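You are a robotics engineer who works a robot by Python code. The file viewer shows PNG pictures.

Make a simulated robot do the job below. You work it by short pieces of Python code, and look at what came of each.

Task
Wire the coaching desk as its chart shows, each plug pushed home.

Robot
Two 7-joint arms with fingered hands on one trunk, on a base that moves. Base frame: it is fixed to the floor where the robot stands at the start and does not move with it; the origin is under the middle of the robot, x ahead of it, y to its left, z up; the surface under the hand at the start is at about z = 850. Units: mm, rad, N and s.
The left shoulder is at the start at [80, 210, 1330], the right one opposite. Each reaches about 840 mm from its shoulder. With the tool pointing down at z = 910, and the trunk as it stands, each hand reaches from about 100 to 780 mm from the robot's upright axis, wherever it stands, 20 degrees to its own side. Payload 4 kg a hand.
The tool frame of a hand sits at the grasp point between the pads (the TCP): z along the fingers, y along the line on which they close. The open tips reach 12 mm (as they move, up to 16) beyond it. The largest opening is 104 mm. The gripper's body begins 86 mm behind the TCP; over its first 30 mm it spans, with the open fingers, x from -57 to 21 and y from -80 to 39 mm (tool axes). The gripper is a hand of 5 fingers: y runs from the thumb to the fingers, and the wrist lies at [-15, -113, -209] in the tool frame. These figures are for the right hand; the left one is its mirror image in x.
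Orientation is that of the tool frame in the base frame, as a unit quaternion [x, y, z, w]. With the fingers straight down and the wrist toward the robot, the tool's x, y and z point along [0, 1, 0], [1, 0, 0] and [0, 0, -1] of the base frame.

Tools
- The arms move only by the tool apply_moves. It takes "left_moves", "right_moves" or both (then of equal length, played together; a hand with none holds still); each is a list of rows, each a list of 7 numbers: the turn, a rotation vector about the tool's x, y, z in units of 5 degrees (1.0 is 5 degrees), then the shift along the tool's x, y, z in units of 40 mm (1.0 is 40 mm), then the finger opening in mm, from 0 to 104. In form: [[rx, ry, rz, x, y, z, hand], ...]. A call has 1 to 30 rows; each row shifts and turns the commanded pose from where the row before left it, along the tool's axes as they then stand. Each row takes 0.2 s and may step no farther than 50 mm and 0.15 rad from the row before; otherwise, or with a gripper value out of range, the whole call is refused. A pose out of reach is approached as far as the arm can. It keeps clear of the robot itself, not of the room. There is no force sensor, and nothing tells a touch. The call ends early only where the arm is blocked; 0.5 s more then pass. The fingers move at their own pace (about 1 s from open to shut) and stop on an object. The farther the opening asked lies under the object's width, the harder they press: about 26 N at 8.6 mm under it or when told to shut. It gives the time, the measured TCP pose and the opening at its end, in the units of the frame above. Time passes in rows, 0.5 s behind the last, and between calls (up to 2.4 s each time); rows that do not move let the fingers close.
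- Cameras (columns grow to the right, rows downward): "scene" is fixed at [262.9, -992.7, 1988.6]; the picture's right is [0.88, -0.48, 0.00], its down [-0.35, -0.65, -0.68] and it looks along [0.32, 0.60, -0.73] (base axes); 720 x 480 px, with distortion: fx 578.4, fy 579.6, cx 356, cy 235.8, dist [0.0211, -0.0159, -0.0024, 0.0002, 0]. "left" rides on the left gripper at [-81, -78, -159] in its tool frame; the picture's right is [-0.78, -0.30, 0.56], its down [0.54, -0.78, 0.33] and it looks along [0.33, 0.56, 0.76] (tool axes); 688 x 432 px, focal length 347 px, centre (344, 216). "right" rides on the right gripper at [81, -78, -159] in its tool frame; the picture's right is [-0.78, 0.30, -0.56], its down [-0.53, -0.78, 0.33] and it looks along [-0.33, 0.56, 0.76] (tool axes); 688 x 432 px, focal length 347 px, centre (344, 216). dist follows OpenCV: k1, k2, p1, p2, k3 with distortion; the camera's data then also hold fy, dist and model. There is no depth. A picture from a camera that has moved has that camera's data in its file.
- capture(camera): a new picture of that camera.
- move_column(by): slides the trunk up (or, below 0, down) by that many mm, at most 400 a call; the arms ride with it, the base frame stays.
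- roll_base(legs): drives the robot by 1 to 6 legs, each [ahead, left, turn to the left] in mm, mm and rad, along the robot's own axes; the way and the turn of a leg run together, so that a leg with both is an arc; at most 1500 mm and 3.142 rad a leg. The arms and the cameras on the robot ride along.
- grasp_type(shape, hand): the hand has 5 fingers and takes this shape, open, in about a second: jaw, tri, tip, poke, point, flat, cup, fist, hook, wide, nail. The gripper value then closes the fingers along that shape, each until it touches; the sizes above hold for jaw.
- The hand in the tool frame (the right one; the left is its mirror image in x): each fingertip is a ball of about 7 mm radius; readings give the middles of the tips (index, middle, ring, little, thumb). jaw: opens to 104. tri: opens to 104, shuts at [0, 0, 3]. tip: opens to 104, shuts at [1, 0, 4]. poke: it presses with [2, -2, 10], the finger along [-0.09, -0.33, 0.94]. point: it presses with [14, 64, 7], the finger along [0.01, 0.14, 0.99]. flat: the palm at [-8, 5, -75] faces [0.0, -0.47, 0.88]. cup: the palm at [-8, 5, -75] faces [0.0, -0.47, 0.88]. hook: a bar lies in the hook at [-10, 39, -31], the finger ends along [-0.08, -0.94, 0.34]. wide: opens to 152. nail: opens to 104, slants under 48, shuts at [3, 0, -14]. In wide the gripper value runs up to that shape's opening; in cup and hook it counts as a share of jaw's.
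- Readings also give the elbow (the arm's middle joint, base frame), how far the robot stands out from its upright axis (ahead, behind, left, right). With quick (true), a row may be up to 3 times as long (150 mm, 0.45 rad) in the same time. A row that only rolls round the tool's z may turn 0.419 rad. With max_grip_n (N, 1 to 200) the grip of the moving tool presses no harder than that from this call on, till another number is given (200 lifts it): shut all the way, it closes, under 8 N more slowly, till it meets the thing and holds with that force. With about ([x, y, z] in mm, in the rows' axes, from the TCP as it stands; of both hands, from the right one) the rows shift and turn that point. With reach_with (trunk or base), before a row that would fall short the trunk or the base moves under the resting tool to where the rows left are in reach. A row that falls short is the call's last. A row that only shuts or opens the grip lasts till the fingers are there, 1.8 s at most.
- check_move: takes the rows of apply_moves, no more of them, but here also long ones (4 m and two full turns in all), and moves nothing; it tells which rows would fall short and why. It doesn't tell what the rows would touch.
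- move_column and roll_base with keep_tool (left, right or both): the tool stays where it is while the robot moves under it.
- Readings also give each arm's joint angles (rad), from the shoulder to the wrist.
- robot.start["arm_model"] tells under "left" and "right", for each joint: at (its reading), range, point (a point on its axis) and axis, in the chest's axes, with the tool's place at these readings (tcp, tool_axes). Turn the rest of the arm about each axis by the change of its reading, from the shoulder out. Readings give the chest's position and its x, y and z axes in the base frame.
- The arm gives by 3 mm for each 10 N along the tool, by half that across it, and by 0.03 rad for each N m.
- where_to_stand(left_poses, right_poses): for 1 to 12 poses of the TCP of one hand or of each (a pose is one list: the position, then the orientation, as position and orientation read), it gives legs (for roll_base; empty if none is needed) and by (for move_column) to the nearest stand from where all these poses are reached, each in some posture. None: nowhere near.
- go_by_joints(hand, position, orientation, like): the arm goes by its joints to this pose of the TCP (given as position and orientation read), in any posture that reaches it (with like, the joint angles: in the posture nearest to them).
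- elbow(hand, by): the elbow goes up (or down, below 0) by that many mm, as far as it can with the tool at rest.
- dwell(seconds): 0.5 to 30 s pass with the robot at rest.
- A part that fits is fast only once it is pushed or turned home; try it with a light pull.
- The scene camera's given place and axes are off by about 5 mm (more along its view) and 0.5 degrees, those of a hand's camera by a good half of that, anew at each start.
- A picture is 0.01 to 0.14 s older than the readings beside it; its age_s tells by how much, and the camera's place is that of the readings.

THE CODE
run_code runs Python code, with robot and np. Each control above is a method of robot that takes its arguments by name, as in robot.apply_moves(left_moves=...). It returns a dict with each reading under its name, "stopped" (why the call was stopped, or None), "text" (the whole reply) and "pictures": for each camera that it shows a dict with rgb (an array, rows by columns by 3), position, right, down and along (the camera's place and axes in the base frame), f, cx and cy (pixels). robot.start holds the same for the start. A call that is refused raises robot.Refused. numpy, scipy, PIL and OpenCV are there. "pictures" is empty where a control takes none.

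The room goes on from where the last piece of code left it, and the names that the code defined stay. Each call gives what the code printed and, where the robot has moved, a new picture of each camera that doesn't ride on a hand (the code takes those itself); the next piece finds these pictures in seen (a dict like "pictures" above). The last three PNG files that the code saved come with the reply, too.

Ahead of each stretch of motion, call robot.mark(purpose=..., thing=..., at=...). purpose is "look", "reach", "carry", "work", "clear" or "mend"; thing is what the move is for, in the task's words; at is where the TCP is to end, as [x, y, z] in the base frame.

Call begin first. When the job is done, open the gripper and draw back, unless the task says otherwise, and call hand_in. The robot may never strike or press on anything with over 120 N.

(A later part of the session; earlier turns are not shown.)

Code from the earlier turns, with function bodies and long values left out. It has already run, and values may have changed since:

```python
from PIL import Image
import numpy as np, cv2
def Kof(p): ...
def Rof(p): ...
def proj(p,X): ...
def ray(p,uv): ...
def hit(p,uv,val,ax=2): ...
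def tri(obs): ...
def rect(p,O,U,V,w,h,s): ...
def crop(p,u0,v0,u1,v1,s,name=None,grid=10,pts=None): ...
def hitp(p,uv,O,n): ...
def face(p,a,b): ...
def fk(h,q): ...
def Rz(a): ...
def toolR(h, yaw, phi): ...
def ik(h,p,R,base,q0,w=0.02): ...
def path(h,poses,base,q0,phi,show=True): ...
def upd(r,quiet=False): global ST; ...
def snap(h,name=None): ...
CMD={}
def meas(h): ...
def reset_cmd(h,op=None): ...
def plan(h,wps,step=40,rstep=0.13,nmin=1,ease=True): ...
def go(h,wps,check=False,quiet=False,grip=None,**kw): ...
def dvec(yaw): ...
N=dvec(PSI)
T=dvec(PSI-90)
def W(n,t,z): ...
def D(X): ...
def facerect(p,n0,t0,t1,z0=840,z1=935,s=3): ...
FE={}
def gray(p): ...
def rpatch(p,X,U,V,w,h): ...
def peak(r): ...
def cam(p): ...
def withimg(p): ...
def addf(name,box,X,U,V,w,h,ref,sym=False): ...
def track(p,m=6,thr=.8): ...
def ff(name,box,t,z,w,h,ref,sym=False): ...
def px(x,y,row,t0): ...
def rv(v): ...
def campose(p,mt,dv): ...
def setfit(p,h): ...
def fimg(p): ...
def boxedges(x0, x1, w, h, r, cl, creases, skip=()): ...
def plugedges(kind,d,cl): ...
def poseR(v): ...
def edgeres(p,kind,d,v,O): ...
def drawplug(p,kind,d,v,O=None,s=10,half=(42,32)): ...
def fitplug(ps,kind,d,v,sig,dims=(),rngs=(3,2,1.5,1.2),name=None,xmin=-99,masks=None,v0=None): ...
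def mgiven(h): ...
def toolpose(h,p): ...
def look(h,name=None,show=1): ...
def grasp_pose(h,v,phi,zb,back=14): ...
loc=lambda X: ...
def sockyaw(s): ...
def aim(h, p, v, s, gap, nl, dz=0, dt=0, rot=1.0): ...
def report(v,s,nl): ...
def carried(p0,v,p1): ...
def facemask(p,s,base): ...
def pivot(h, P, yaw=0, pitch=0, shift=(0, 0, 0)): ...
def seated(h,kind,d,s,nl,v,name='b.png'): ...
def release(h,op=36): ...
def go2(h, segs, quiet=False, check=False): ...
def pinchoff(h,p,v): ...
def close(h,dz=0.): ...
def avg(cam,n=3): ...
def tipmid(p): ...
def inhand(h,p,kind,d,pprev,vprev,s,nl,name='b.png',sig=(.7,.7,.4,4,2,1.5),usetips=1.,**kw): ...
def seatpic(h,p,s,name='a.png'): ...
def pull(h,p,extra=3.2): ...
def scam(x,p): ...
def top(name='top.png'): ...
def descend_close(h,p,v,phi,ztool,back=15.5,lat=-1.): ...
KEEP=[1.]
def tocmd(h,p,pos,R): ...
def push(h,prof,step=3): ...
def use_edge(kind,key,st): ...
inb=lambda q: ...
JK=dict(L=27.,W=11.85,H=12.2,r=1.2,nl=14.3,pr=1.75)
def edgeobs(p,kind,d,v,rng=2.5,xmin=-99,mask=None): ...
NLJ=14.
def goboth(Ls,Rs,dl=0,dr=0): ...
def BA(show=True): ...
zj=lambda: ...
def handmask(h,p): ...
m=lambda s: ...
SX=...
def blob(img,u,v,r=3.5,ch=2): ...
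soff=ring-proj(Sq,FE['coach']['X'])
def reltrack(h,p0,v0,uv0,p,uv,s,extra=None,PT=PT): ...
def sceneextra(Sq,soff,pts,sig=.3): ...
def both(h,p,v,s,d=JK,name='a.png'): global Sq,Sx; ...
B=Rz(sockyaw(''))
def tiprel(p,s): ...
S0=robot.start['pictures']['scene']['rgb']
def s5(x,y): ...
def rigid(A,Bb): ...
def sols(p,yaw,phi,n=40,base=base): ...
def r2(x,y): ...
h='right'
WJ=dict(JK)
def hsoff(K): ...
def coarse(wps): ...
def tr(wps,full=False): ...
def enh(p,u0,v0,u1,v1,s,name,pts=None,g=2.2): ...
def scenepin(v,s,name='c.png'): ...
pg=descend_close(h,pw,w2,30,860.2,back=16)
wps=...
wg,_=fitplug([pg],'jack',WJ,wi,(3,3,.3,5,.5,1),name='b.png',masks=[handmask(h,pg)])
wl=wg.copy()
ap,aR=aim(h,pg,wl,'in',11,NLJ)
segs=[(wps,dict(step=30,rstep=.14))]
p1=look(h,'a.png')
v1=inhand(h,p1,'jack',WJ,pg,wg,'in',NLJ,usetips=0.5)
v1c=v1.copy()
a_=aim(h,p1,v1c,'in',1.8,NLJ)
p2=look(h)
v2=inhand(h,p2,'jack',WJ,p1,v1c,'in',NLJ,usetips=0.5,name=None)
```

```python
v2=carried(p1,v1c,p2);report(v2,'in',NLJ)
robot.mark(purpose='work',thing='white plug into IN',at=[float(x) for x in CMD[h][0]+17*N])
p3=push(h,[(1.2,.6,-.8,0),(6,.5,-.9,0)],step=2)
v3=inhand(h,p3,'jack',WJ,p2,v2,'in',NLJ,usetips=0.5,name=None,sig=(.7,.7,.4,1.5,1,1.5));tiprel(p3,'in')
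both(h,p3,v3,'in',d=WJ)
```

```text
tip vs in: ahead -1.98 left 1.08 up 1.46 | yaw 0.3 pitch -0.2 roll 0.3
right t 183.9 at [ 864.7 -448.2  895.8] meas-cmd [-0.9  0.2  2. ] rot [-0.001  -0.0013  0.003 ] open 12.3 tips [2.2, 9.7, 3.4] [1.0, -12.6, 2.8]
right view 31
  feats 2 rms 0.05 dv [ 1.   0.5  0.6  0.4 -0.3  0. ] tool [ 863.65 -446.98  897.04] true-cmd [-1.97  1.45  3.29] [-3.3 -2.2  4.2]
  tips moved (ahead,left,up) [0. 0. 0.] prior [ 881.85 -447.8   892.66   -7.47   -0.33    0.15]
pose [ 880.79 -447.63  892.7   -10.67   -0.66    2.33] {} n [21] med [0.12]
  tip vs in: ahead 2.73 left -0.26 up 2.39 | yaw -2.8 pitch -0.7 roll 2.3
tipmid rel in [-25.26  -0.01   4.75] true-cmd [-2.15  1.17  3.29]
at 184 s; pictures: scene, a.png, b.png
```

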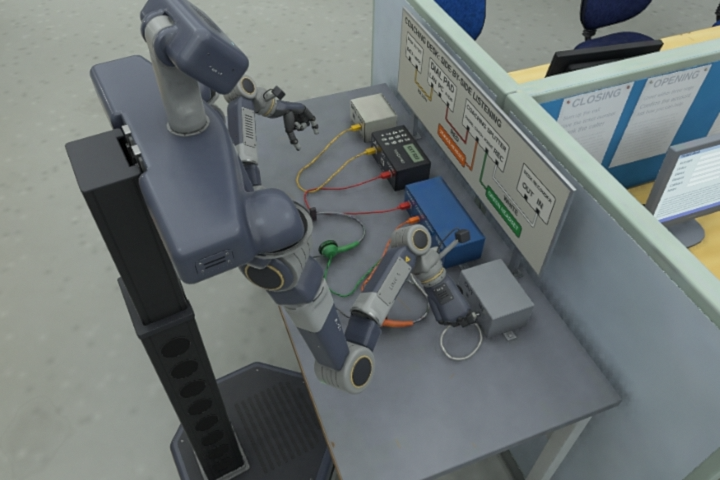

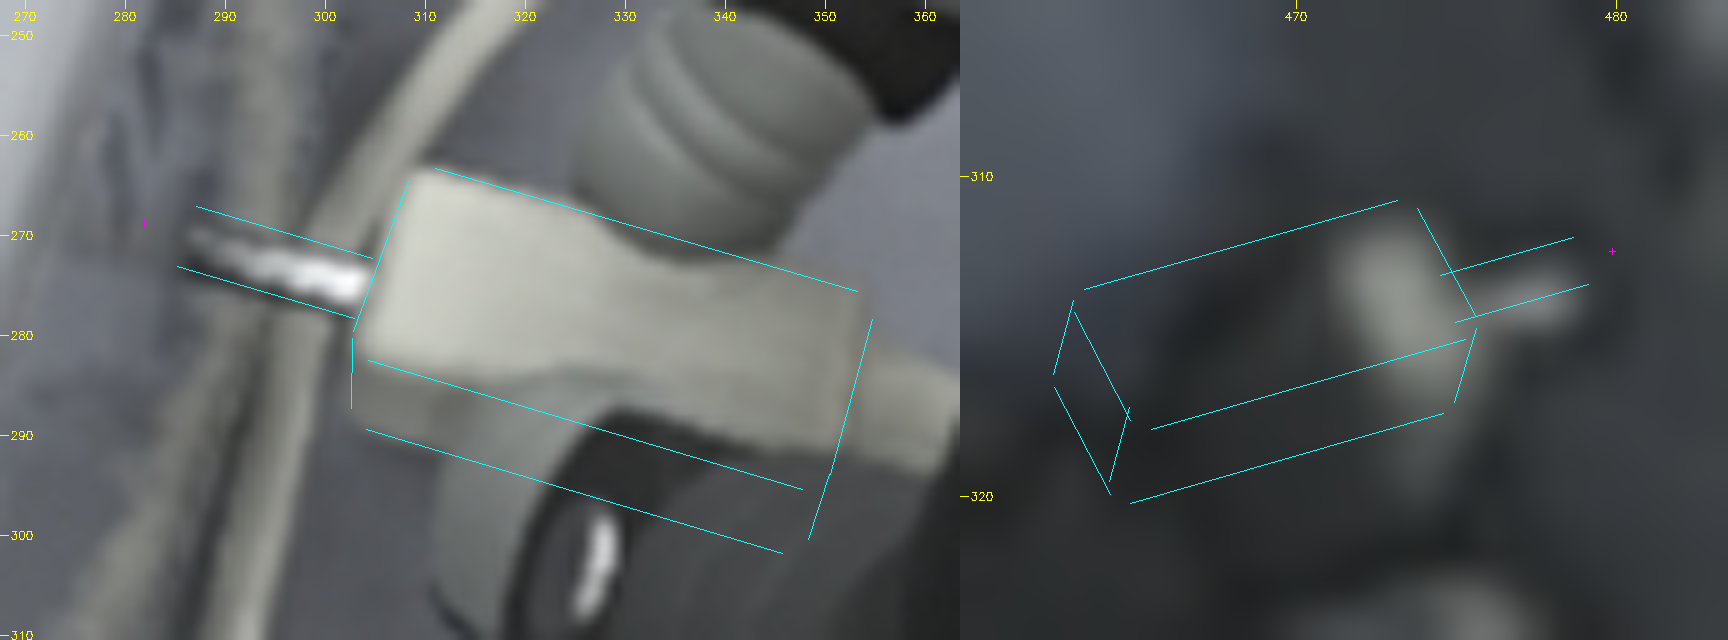

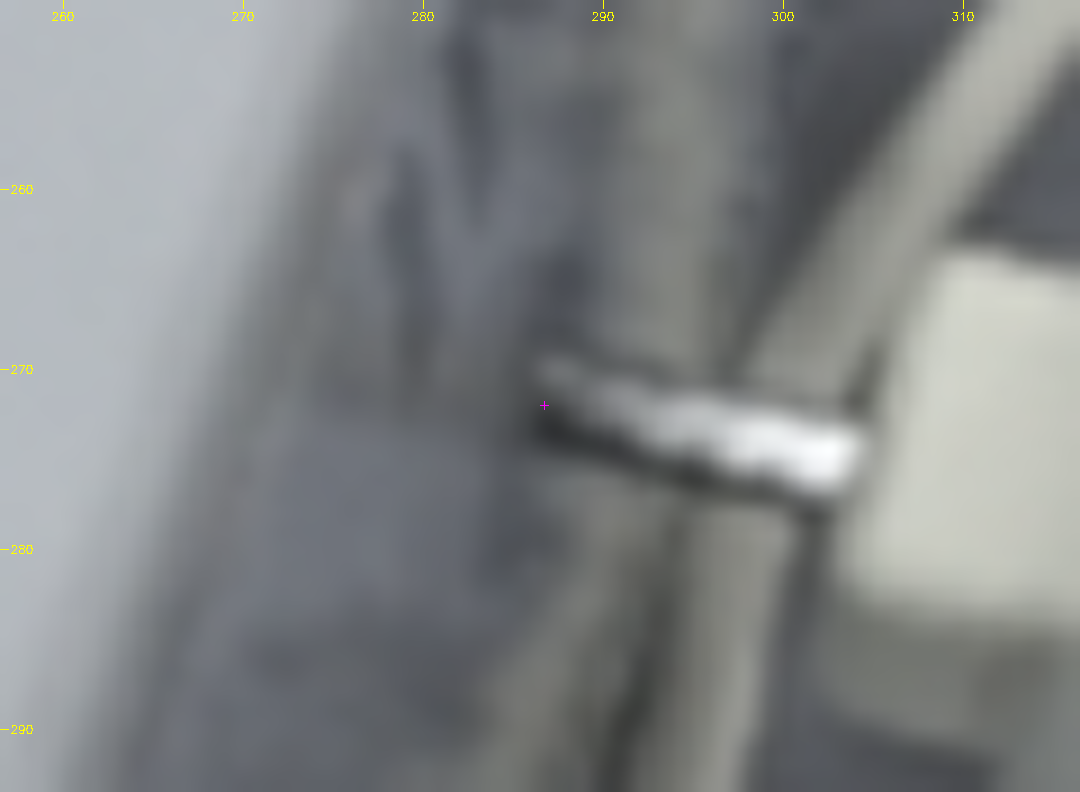

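```python
p4=push(h,[(4,-1.1,-.6,1.),(11,-2.3,-1.3,2.4),(17,-2.6,-1.5,2.8)],step=3)
tiprel(p4,'in')
seatpic(h,p4,'in','c.png')
```

```text
right t 185.5 at [ 876.3 -447.6  895.5] meas-cmd [-6.5  0.6  3.2] rot [-0.0001  0.004  -0.0024] open 10.6 tips [0.5, 9.2, 2.4] [-0.8, -11.3, 2.7]
right view 32
  feats 0 rms -1.00 dv [0. 0. 0. 0. 0. 0.] tool [ 875.13 -448.6   896.19] true-cmd [-7.69 -0.43  3.94] [-0.7  3.7 -0.9]
tipmid rel in [-15.44  -0.35   3.5 ] true-cmd [-7.56 -1.47  3.94]
at 186 s; pictures: scene, c.png
```

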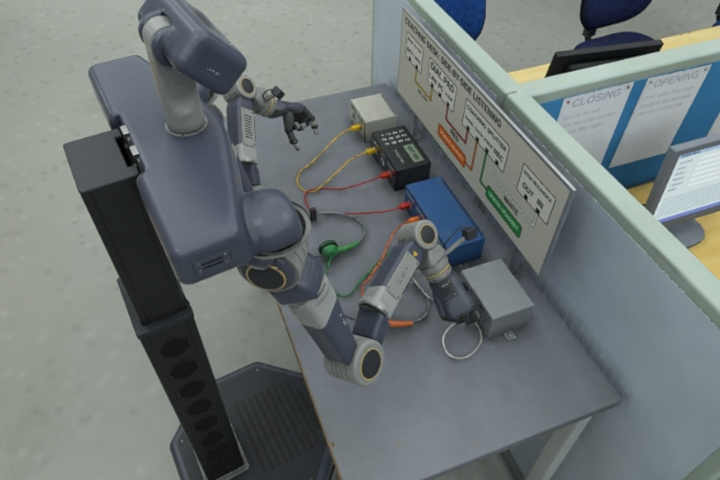

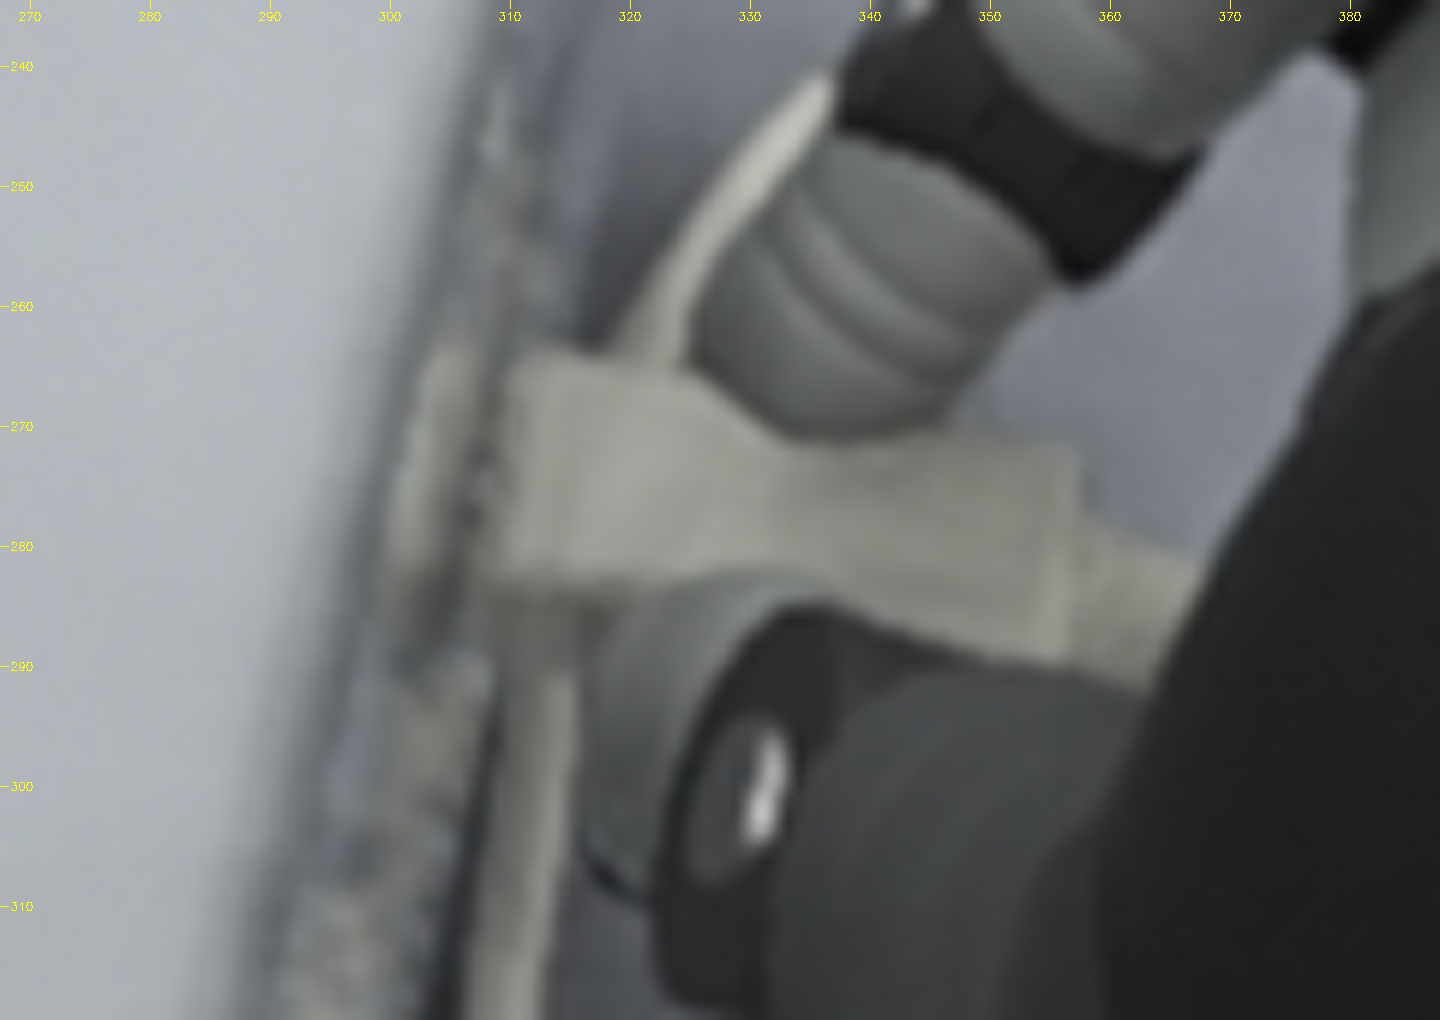

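```python
p5=push(h,[(3,-.9,-.2,.2)],step=1.5)
tiprel(p5,'in')
A=crop(p4,285,252,365,298,14);Bb=crop(p5,285,252,365,298,14);Image.fromarray(np.vstack([A,Bb])).save('c.png')
```

```text
right t 186.4 at [ 876.8 -447.5  896.1] meas-cmd [-9.1  0.2  4. ] rot [-0.0012  0.0062 -0.0013] open 11.8 tips [0.5, 9.2, 2.4] [-0.8, -10.8, 1.4]
  settled after 5 rounds 0
right view 33
  feats 0 rms -1.00 dv [0. 0. 0. 0. 0. 0.] tool [ 877.91 -448.12  896.43] true-cmd [-8.01 -0.43  4.38] [-2.6  5.8  0.9]
tipmid rel in [-13.11   0.28   4.29] true-cmd [-7.87 -1.52  4.38]
at 186 s; pictures: scene, c.png
```

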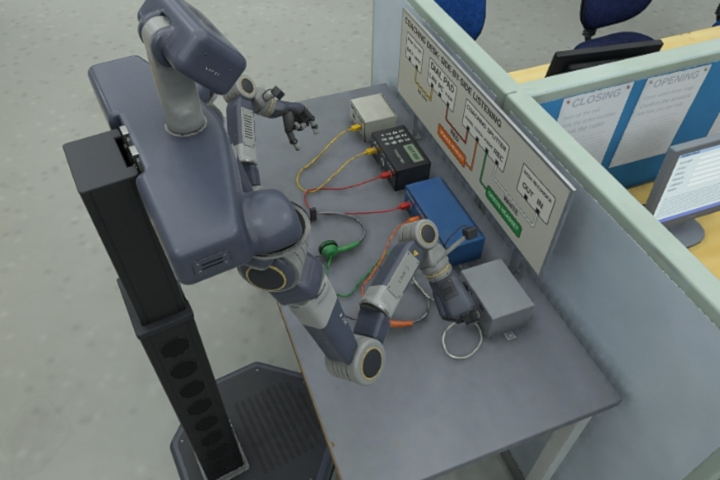

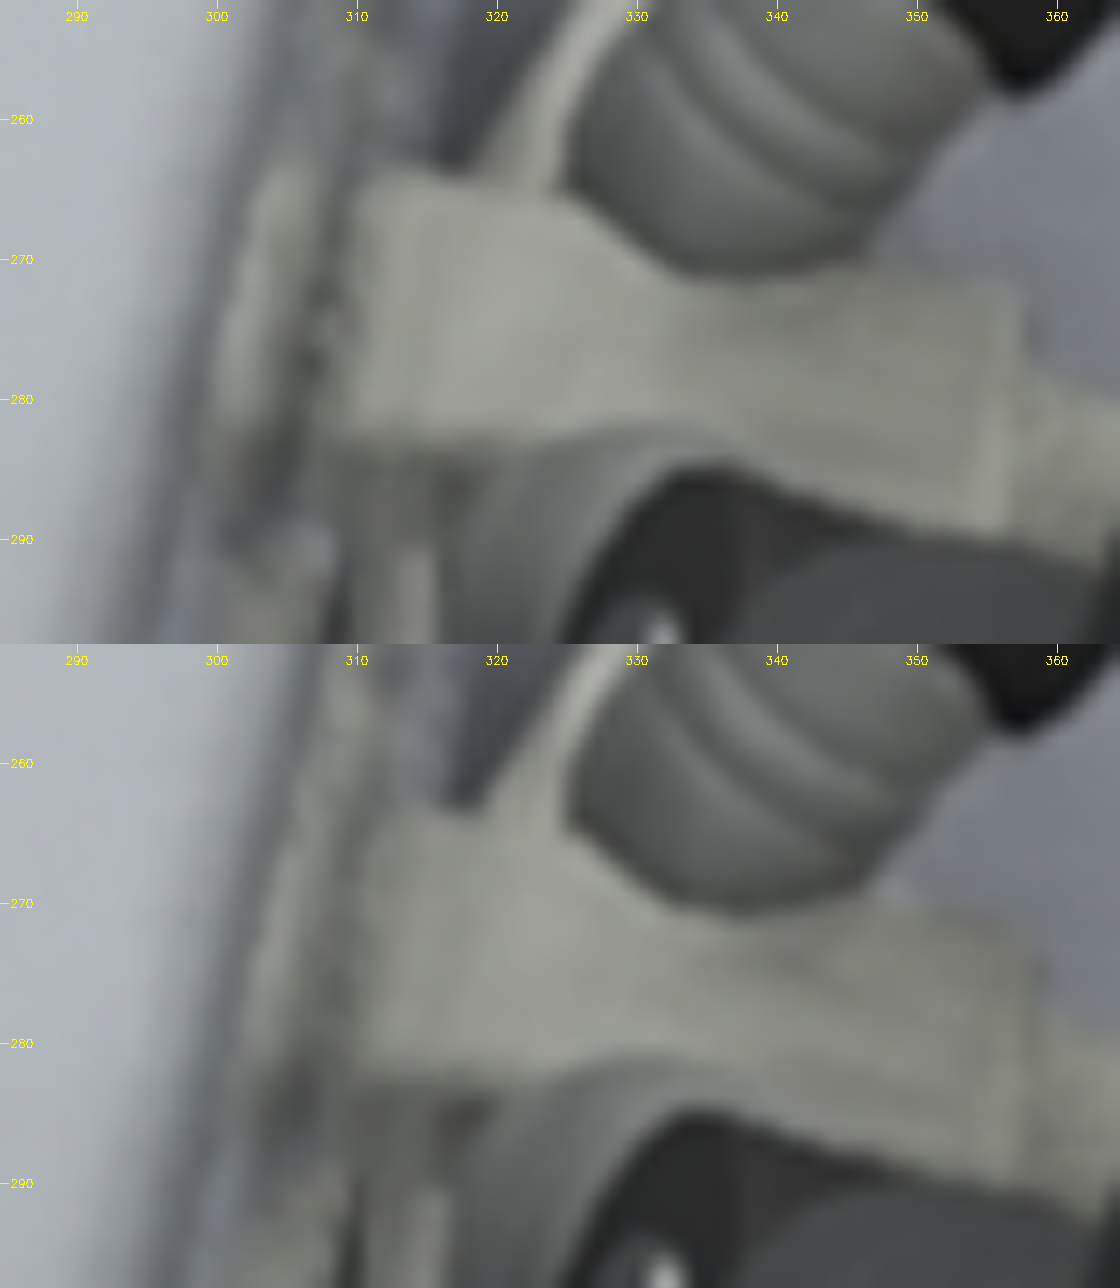

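```python
p6=push(h,[(1.5,0,0,0)],step=1.5);tiprel(p6,'in')
p7=pull(h,p6,extra=2.8);tiprel(p7,'in')
Image.fromarray(np.vstack([crop(q,280,254,368,296,11) for q in (p5,p6,p7)])).save('c.png')
```

```text
right t 186.9 at [ 876.9 -445.8  896.6] meas-cmd [-10.5   2.1   4.5] rot [-0.0039  0.0046  0.0001] open 11.8 tips [1.3, 10.5, 3.6] [-2.3, -9.6, 1.2]
right view 34
  feats 0 rms -1.00 dv [0. 0. 0. 0. 0. 0.] tool [ 877.69 -447.62  897.09] true-cmd [-9.71  0.28  5.04] [-0.8  7.  -1.5]
tipmid rel in [-13.62  -0.46   4.31] true-cmd [-9.66 -1.05  5.04]
right t 188.2 at [ 876.8 -446.7  897.5] meas-cmd [1.9 0.4 1.4] rot [-0.0002 -0.0003 -0.001 ] open 11.6 tips [1.6, 10.2, 2.7] [-0.8, -11.3, 0.4]
  settled after 1 rounds 0
right view 35
  feats 0 rms -1.00 dv [0. 0. 0. 0. 0. 0.] tool [ 876.07 -447.75  897.28] true-cmd [ 1.14 -0.61  1.19] [0.3 3.3 0.2]
tipmid rel in [-14.72   0.09   5.73] true-cmd [ 1.22 -0.45  1.19]
at 188 s; pictures: scene, c.png
```

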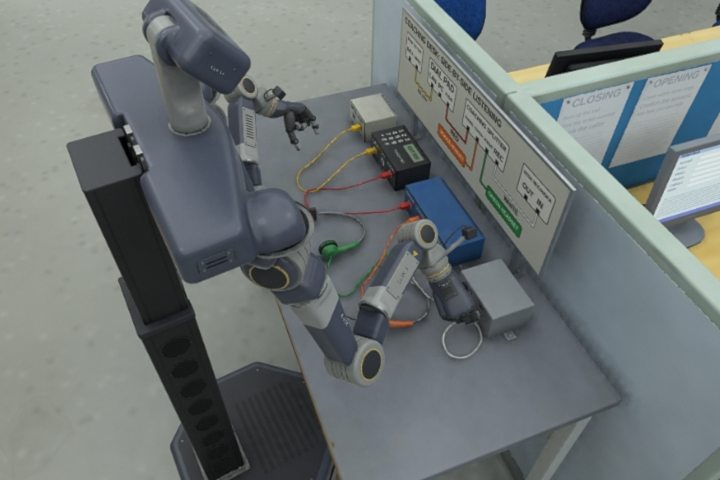

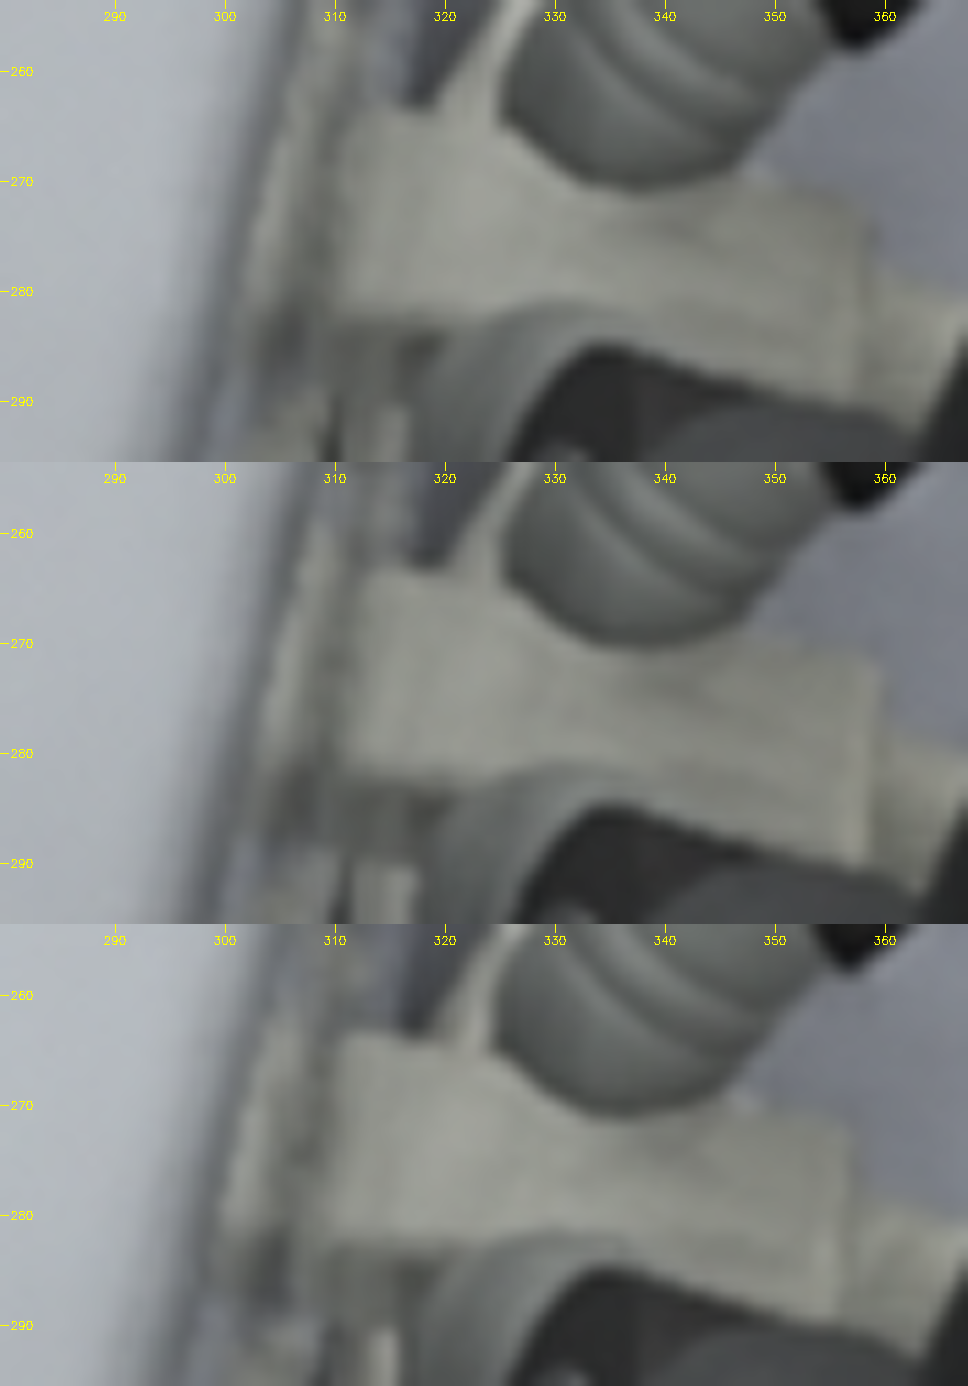

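```python
cp,cR,_=CMD[h];CMD[h][2]=36
Rend=toolR(h,50,12)
away=[(cp+np.array([0,0,40])-18*N,cR,40),(np.array([815,-420,975.]),toolR(h,12,22),56),(np.array([775,-390,1000.]),Rend,70)]
go2(h,[(away,dict(step=40))],check=True);CMD[h][2]=0
# what the camera would see from there
c0=cam(p7);tp,tR=toolpose(h,p7);G=Rend@tR.T;q=dict(c0);q['position']=away[-1][0]+G@(c0['position']-tp)
for k in ('right','down','along'): q[k]=G@np.array(c0[k])
print({k:proj(q,FE[k]['X']).round() for k in ['phone','coach','agent','rec','in']})
```

```text
12 rows: every row is in reach
right fingertips at the last pose, as now bent (base frame): [[783.0, -394.0, 998.0], [759.0, -403.0, 1057.0], [746.0, -416.0, 1060.0], [737.0, -425.0, 1063.0], [765.0, -383.0, 1000.0]]
{'phone': array([-406.,  177.]), 'coach': array([-220.,  179.]), 'agent': array([-78., 181.]), 'rec': array([ 36., 182.]), 'in': array([309., 185.])}
at 188 s; pictures: scene
```

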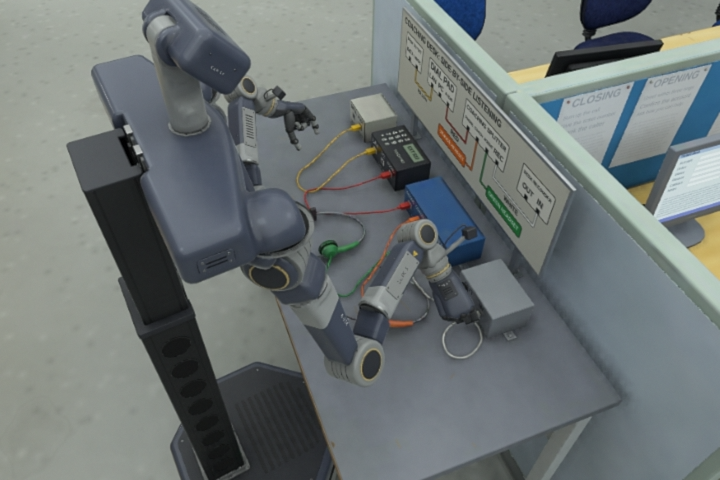

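```python
CMD[h][2]=36
for yw,pos in [(80,(780,-370,1000.)),(90,(770,-380,1005.))]:
    Rend=toolR(h,yw,5)
    away=[(cp+np.array([0,0,40])-18*N,cR,40),(np.array([820,-420,975.]),toolR(h,22,20),56),(np.array(pos),Rend,70)]
    go2(h,[(away,dict(step=40,rstep=.145))],check=True)
    G=Rend@tR.T;q=dict(c0);q['position']=away[-1][0]+G@(c0['position']-tp)
    for k in ('right','down','along'): q[k]=G@np.array(c0[k])
    print({k:proj(q,FE[k]['X']).round() for k in ['phone','coach','agent','rec','in']})
CMD[h][2]=0
```

```text
15 rows: every row is in reach
right fingertips at the last pose, as now bent (base frame): [[789.0, -369.0, 998.0], [774.0, -382.0, 1059.0], [769.0, -399.0, 1064.0], [766.0, -411.0, 1068.0], [768.0, -368.0, 1000.0]]
{'phone': array([-62., -25.]), 'coach': array([26., 26.]), 'agent': array([103.,  71.]), 'rec': array([172., 111.]), 'in': array([369., 225.])}
16 rows: every row is in reach
right fingertips at the last pose, as now bent (base frame): [[778.0, -377.0, 1003.0], [766.0, -392.0, 1064.0], [764.0, -410.0, 1069.0], [764.0, -422.0, 1073.0], [757.0, -380.0, 1005.0]]
{'phone': array([ 31., -38.]), 'coach': array([94., 11.]), 'agent': array([151.,  57.]), 'rec': array([205.,  99.]), 'in': array([374., 233.])}
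at 188 s; pictures: scene
```

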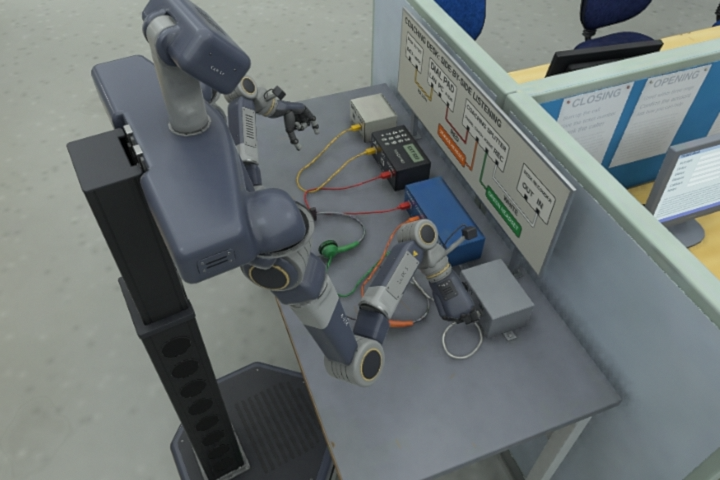

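```python
Rend=toolR(h,88,16);pos=np.array([780,-355,1000.])
away=[(cp+np.array([0,0,40])-18*N,cR,40),(np.array([825,-410,975.]),toolR(h,22,24),56),(pos,Rend,70)]
CMD[h][2]=36;go2(h,[(away,dict(step=40,rstep=.145))],check=True);CMD[h][2]=0
release(h,36)
robot.mark(purpose='clear',thing='coaching desk',at=[float(x) for x in pos])
go2(h,[(away,dict(step=40,rstep=.145))])
pf=look(h,'a.png')
top('b.png')
pl_=avg('left',4);Image.fromarray(cv2.resize(pl_['rgb'],None,fx=2,fy=2,interpolation=cv2.INTER_CUBIC)).save('c.png')
```

```text
15 rows: every row is in reach
right fingertips at the last pose, as now bent (base frame): [[789.0, -352.0, 999.0], [776.0, -378.0, 1055.0], [773.0, -396.0, 1058.0], [772.0, -409.0, 1059.0], [768.0, -355.0, 1000.0]]
released, opening 36.3
right t 193.3 at [ 778.9 -356.  1001.7] meas-cmd [-1.1 -1.   1.7] rot [-0.0026  0.0032  0.0025] open 72.7 tips [-0.6, 42.2, 3.9] [0.3, -43.0, 3.4]
  q [ 1.46  0.85 -1.61  2.24  0.72 -1.31  0.78] elb [459.9, -605.1, 1073.3] chest [372.9, -168.7, 1269.7]
  settled after 3 rounds 0
right view 36
  feats 5 rms 0.04 dv [ 0.7  0.2  0.1 -0.1 -0.4  0.2] tool [ 778.73 -357.53 1002.31] true-cmd [-1.27 -2.53  2.31] [-3.3  2.6  3.5]
at 193 s; pictures: scene, a.png, b.png, c.png
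```

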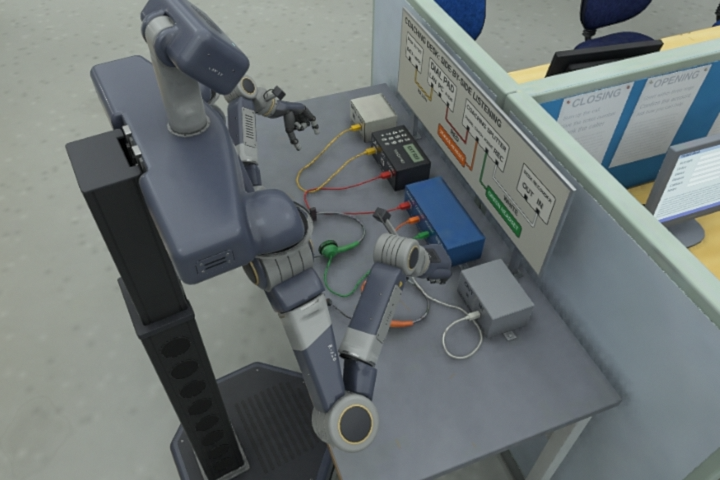

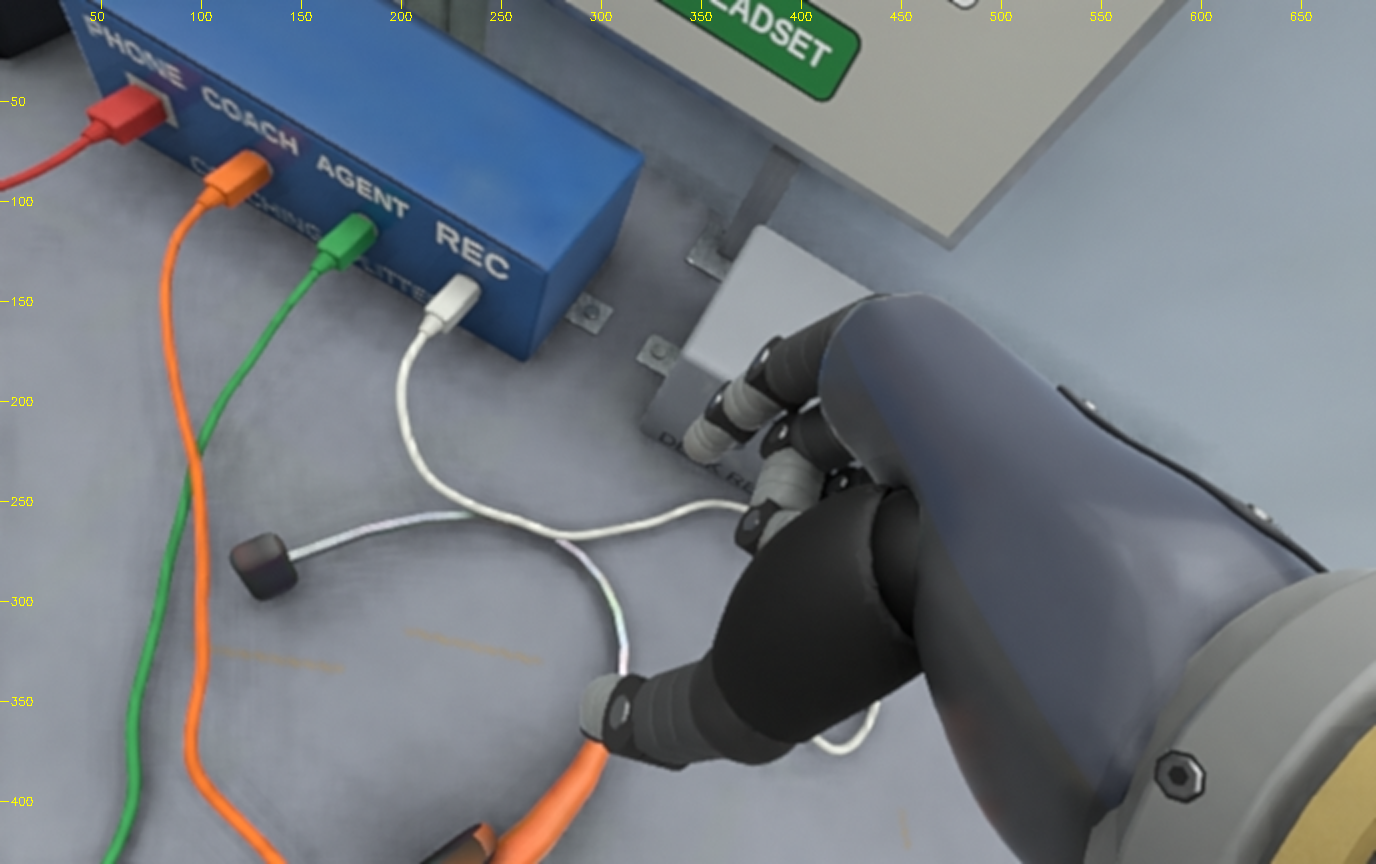

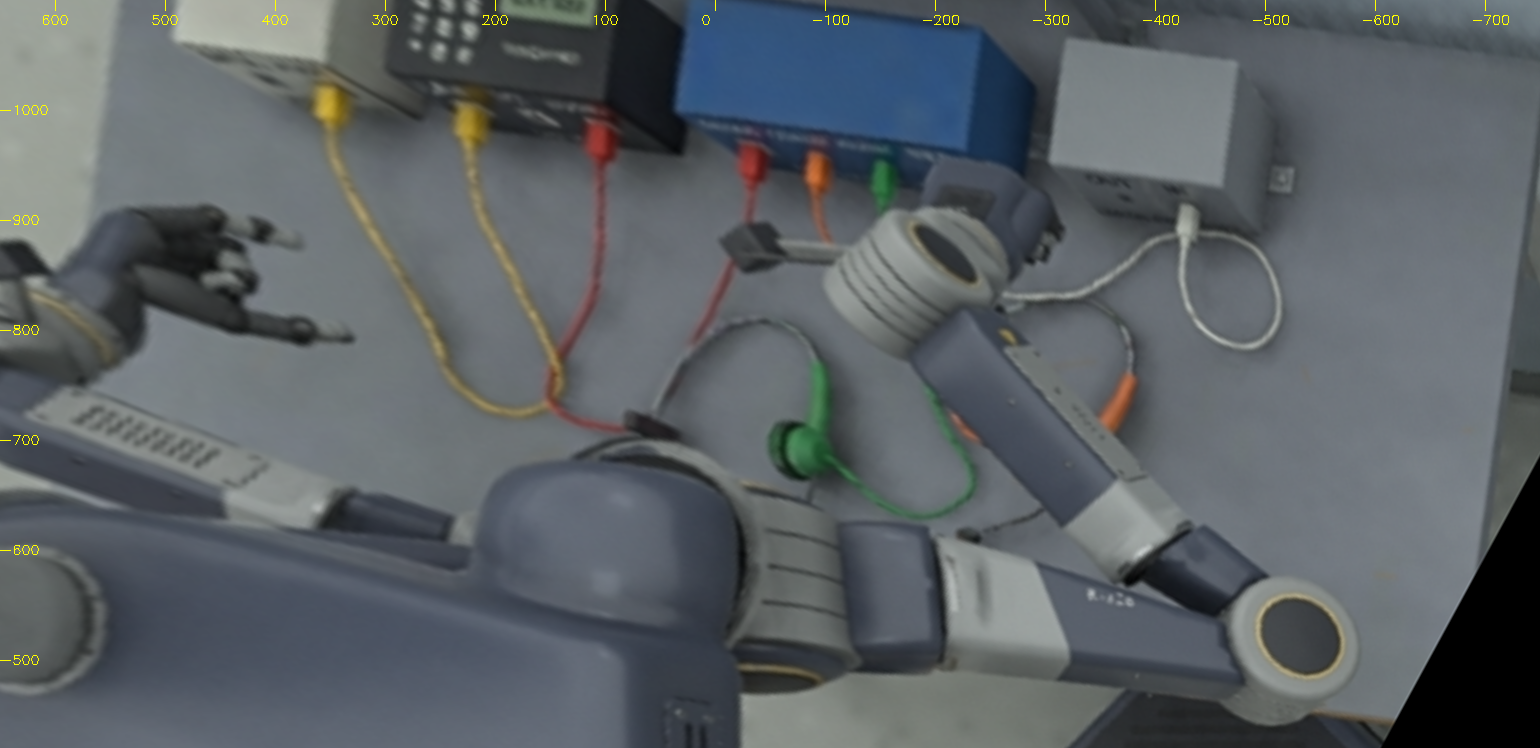

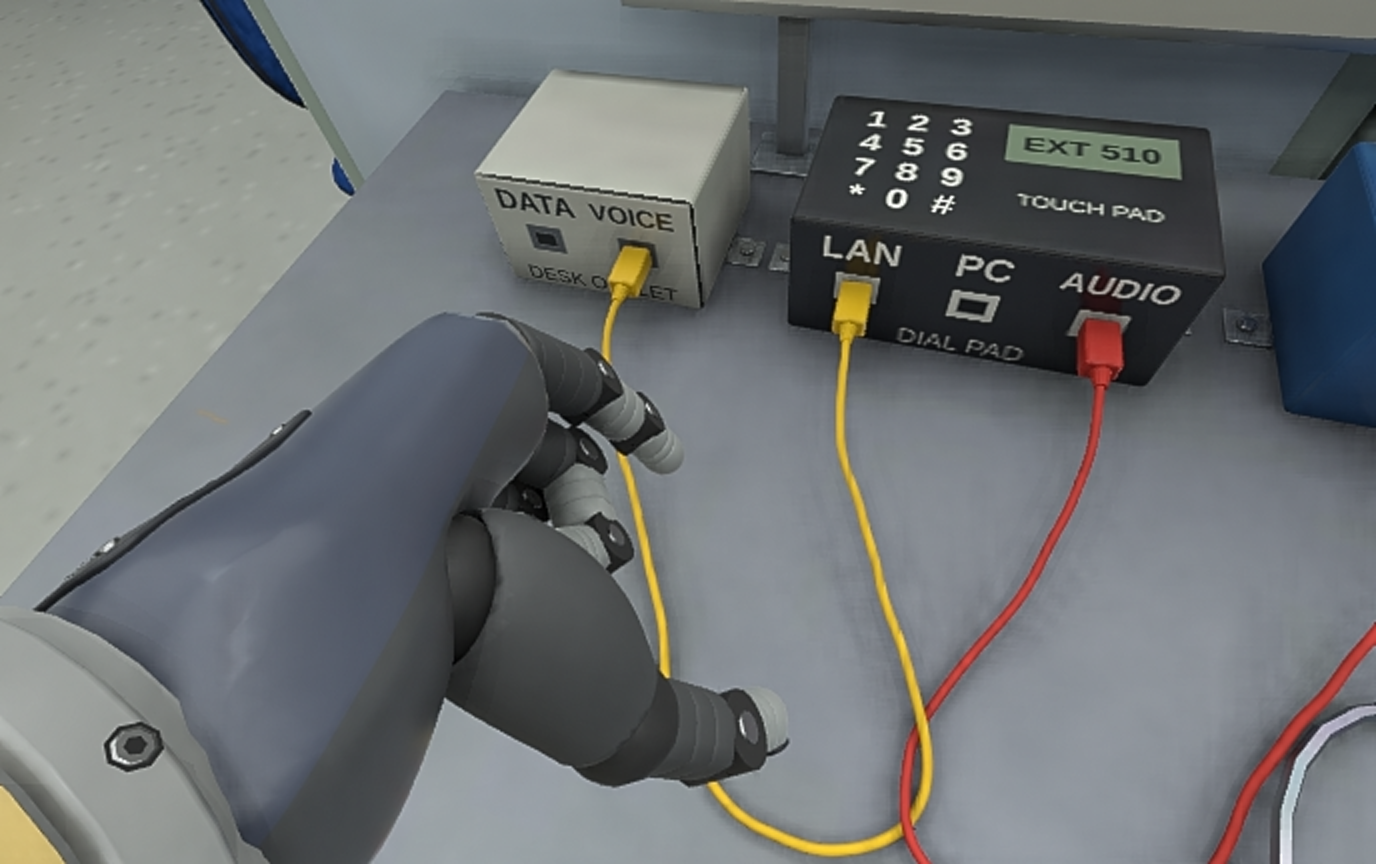

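```python
Sx=avg('scene',16);Sq=scam(SX,Sx);Sq['cx']=Sq['cx']+soff[0];Sq['cy']=Sq['cy']+soff[1]+.3
ims=[]
for s in ['coach','agent','rec']:
    v=np.r_[FE[s]['X'],sockyaw(''),0,0];ims.append(drawplug(pf,'jack',JK,v,s=12,half=(30,24)))
v=np.r_[FE['in']['X'],sockyaw(''),0,0];ims.append(drawplug(Sq,'jack',JK,v,s=24,half=(15,12)))
Image.fromarray(np.vstack([np.hstack(ims[:2]),np.hstack(ims[2:])])).save('a.png')
crop(Sx,392,0,580,280,5,'b.png',grid=0)
im=np.hstack([cv2.resize(np.asarray(S0)[200:360,300:460],None,fx=5,fy=5,interpolation=cv2.INTER_CUBIC),cv2.resize(Sx['rgb'][200:360,300:460],None,fx=5,fy=5,interpolation=cv2.INTER_CUBIC)])
Image.fromarray(im).save('c.png')
cf=cam(pf);print('pad top now',hit(cf,r2(257,552),897).round(),'arm top',hit(cf,r2(594,745),862).round())
Sq0=scam(SX,Sx);print('pad top at start',hit(Sq0,s5(356,396),897).round(),'after mend',hit(Sq0,s5(416,337),897).round(),'arm top start',hit(Sq0,s5(583,636),862).round(),'after mend',hit(Sq0,s5(565,614),862).round())
```

```text
pad top now [ 764. -231.  897.] arm top [ 748. -378.  862.]
pad top at start [ 721. -246.  897.] after mend [ 765. -228.  897.] arm top start [ 758. -396.  862.] after mend [ 757. -382.  862.]
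at 193 s; pictures: a.png, b.png, c.png
```

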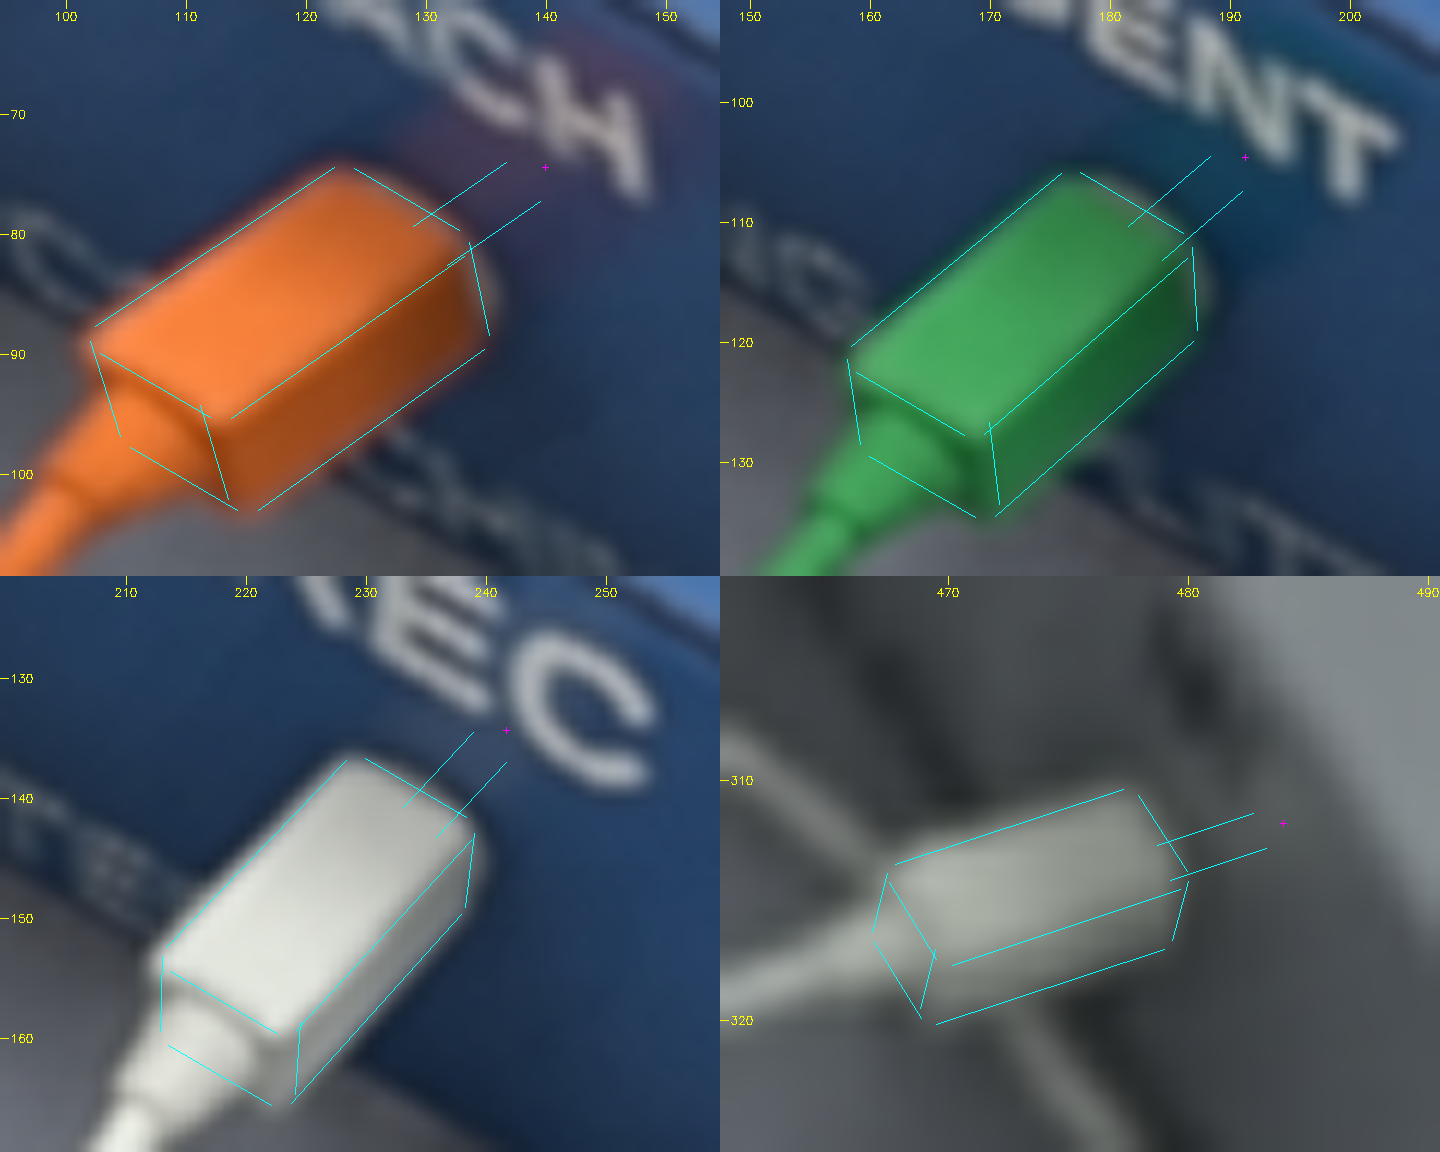

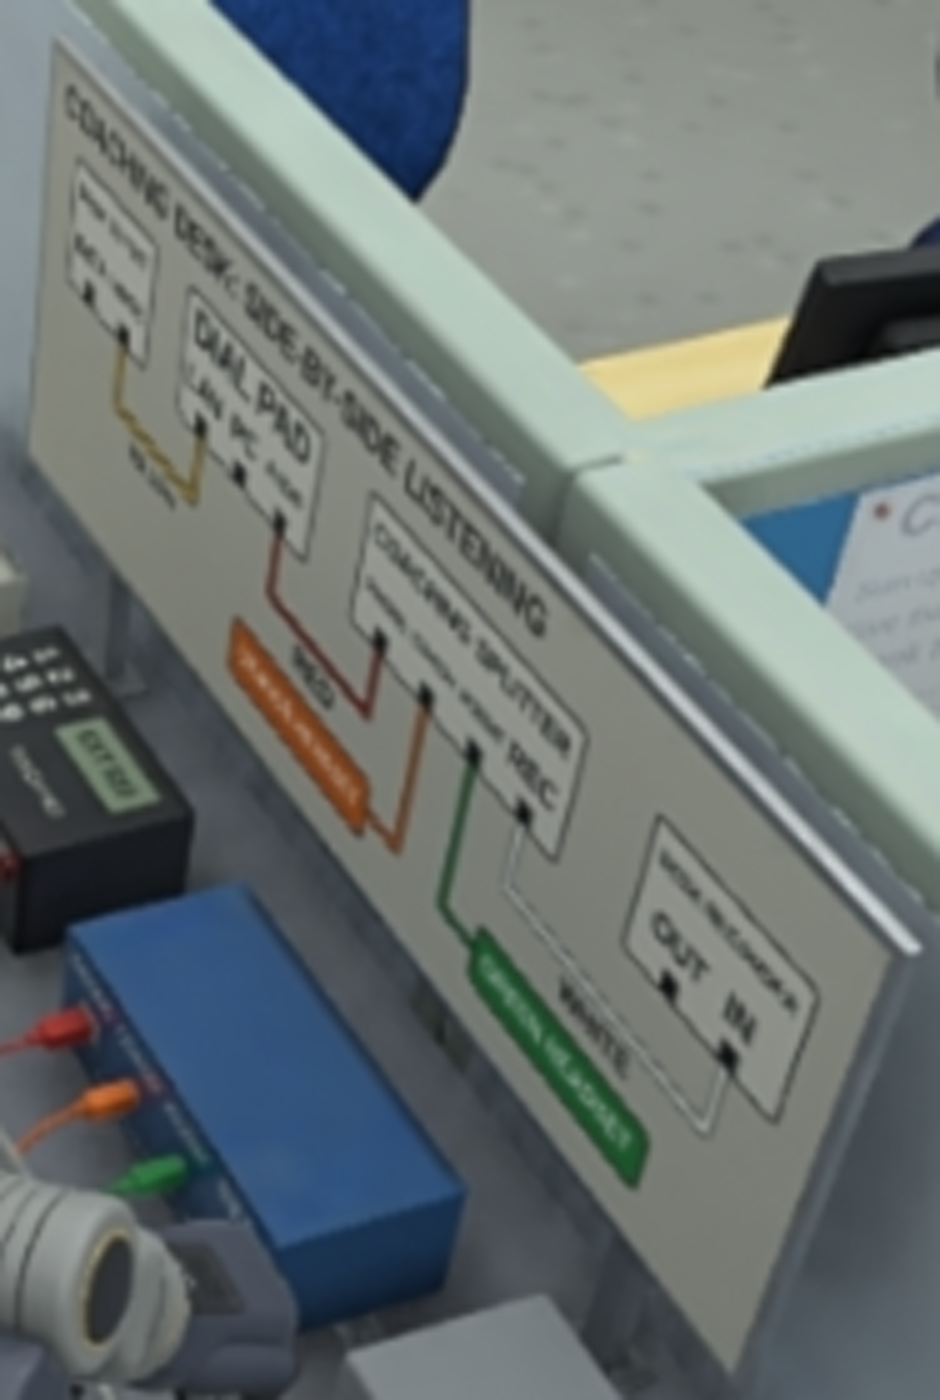

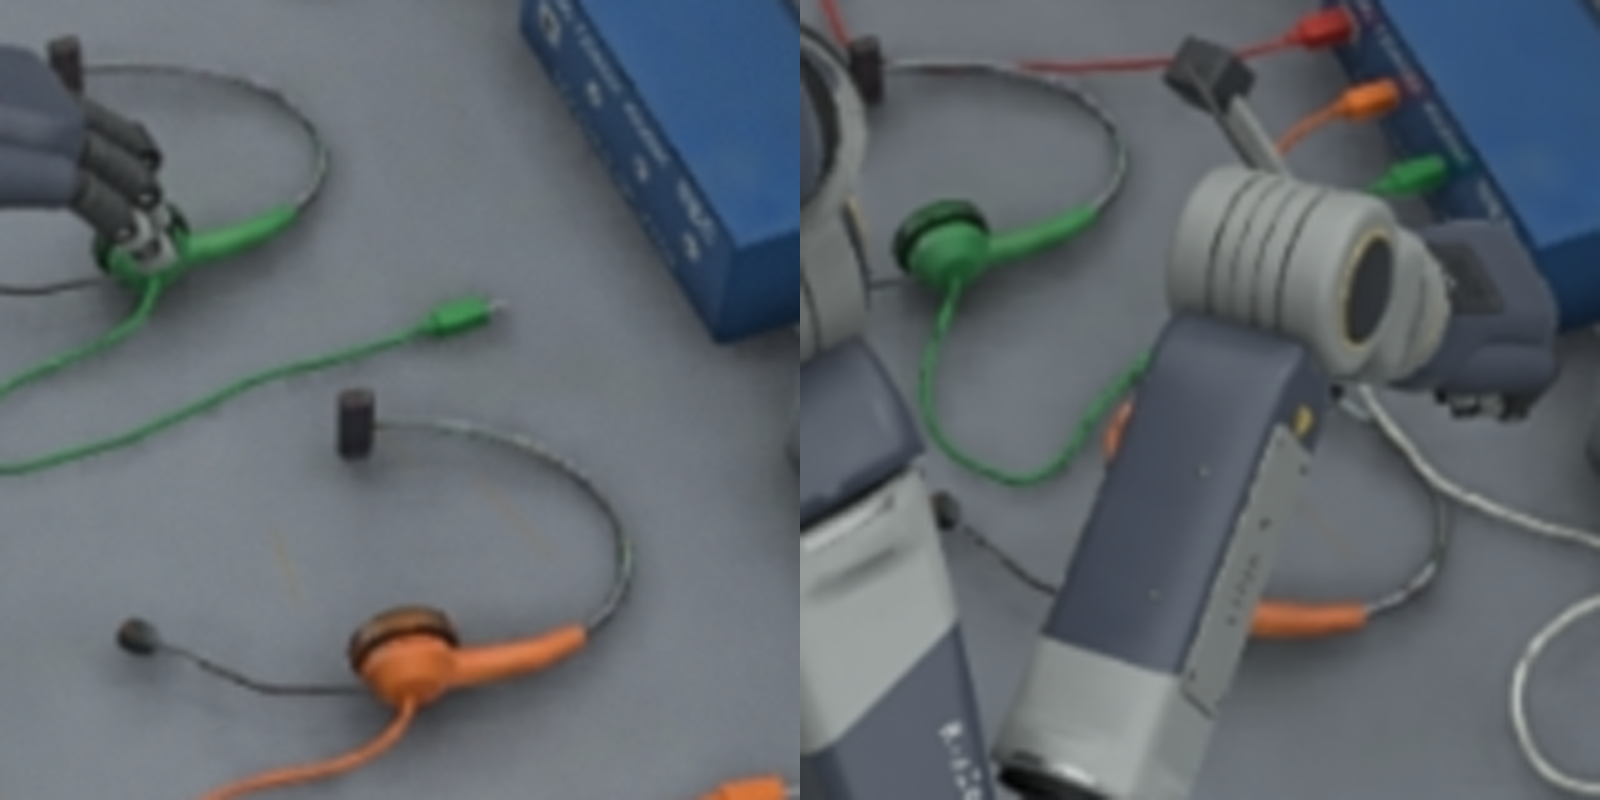

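Request:
hand_in()

```text
Handed in.
```

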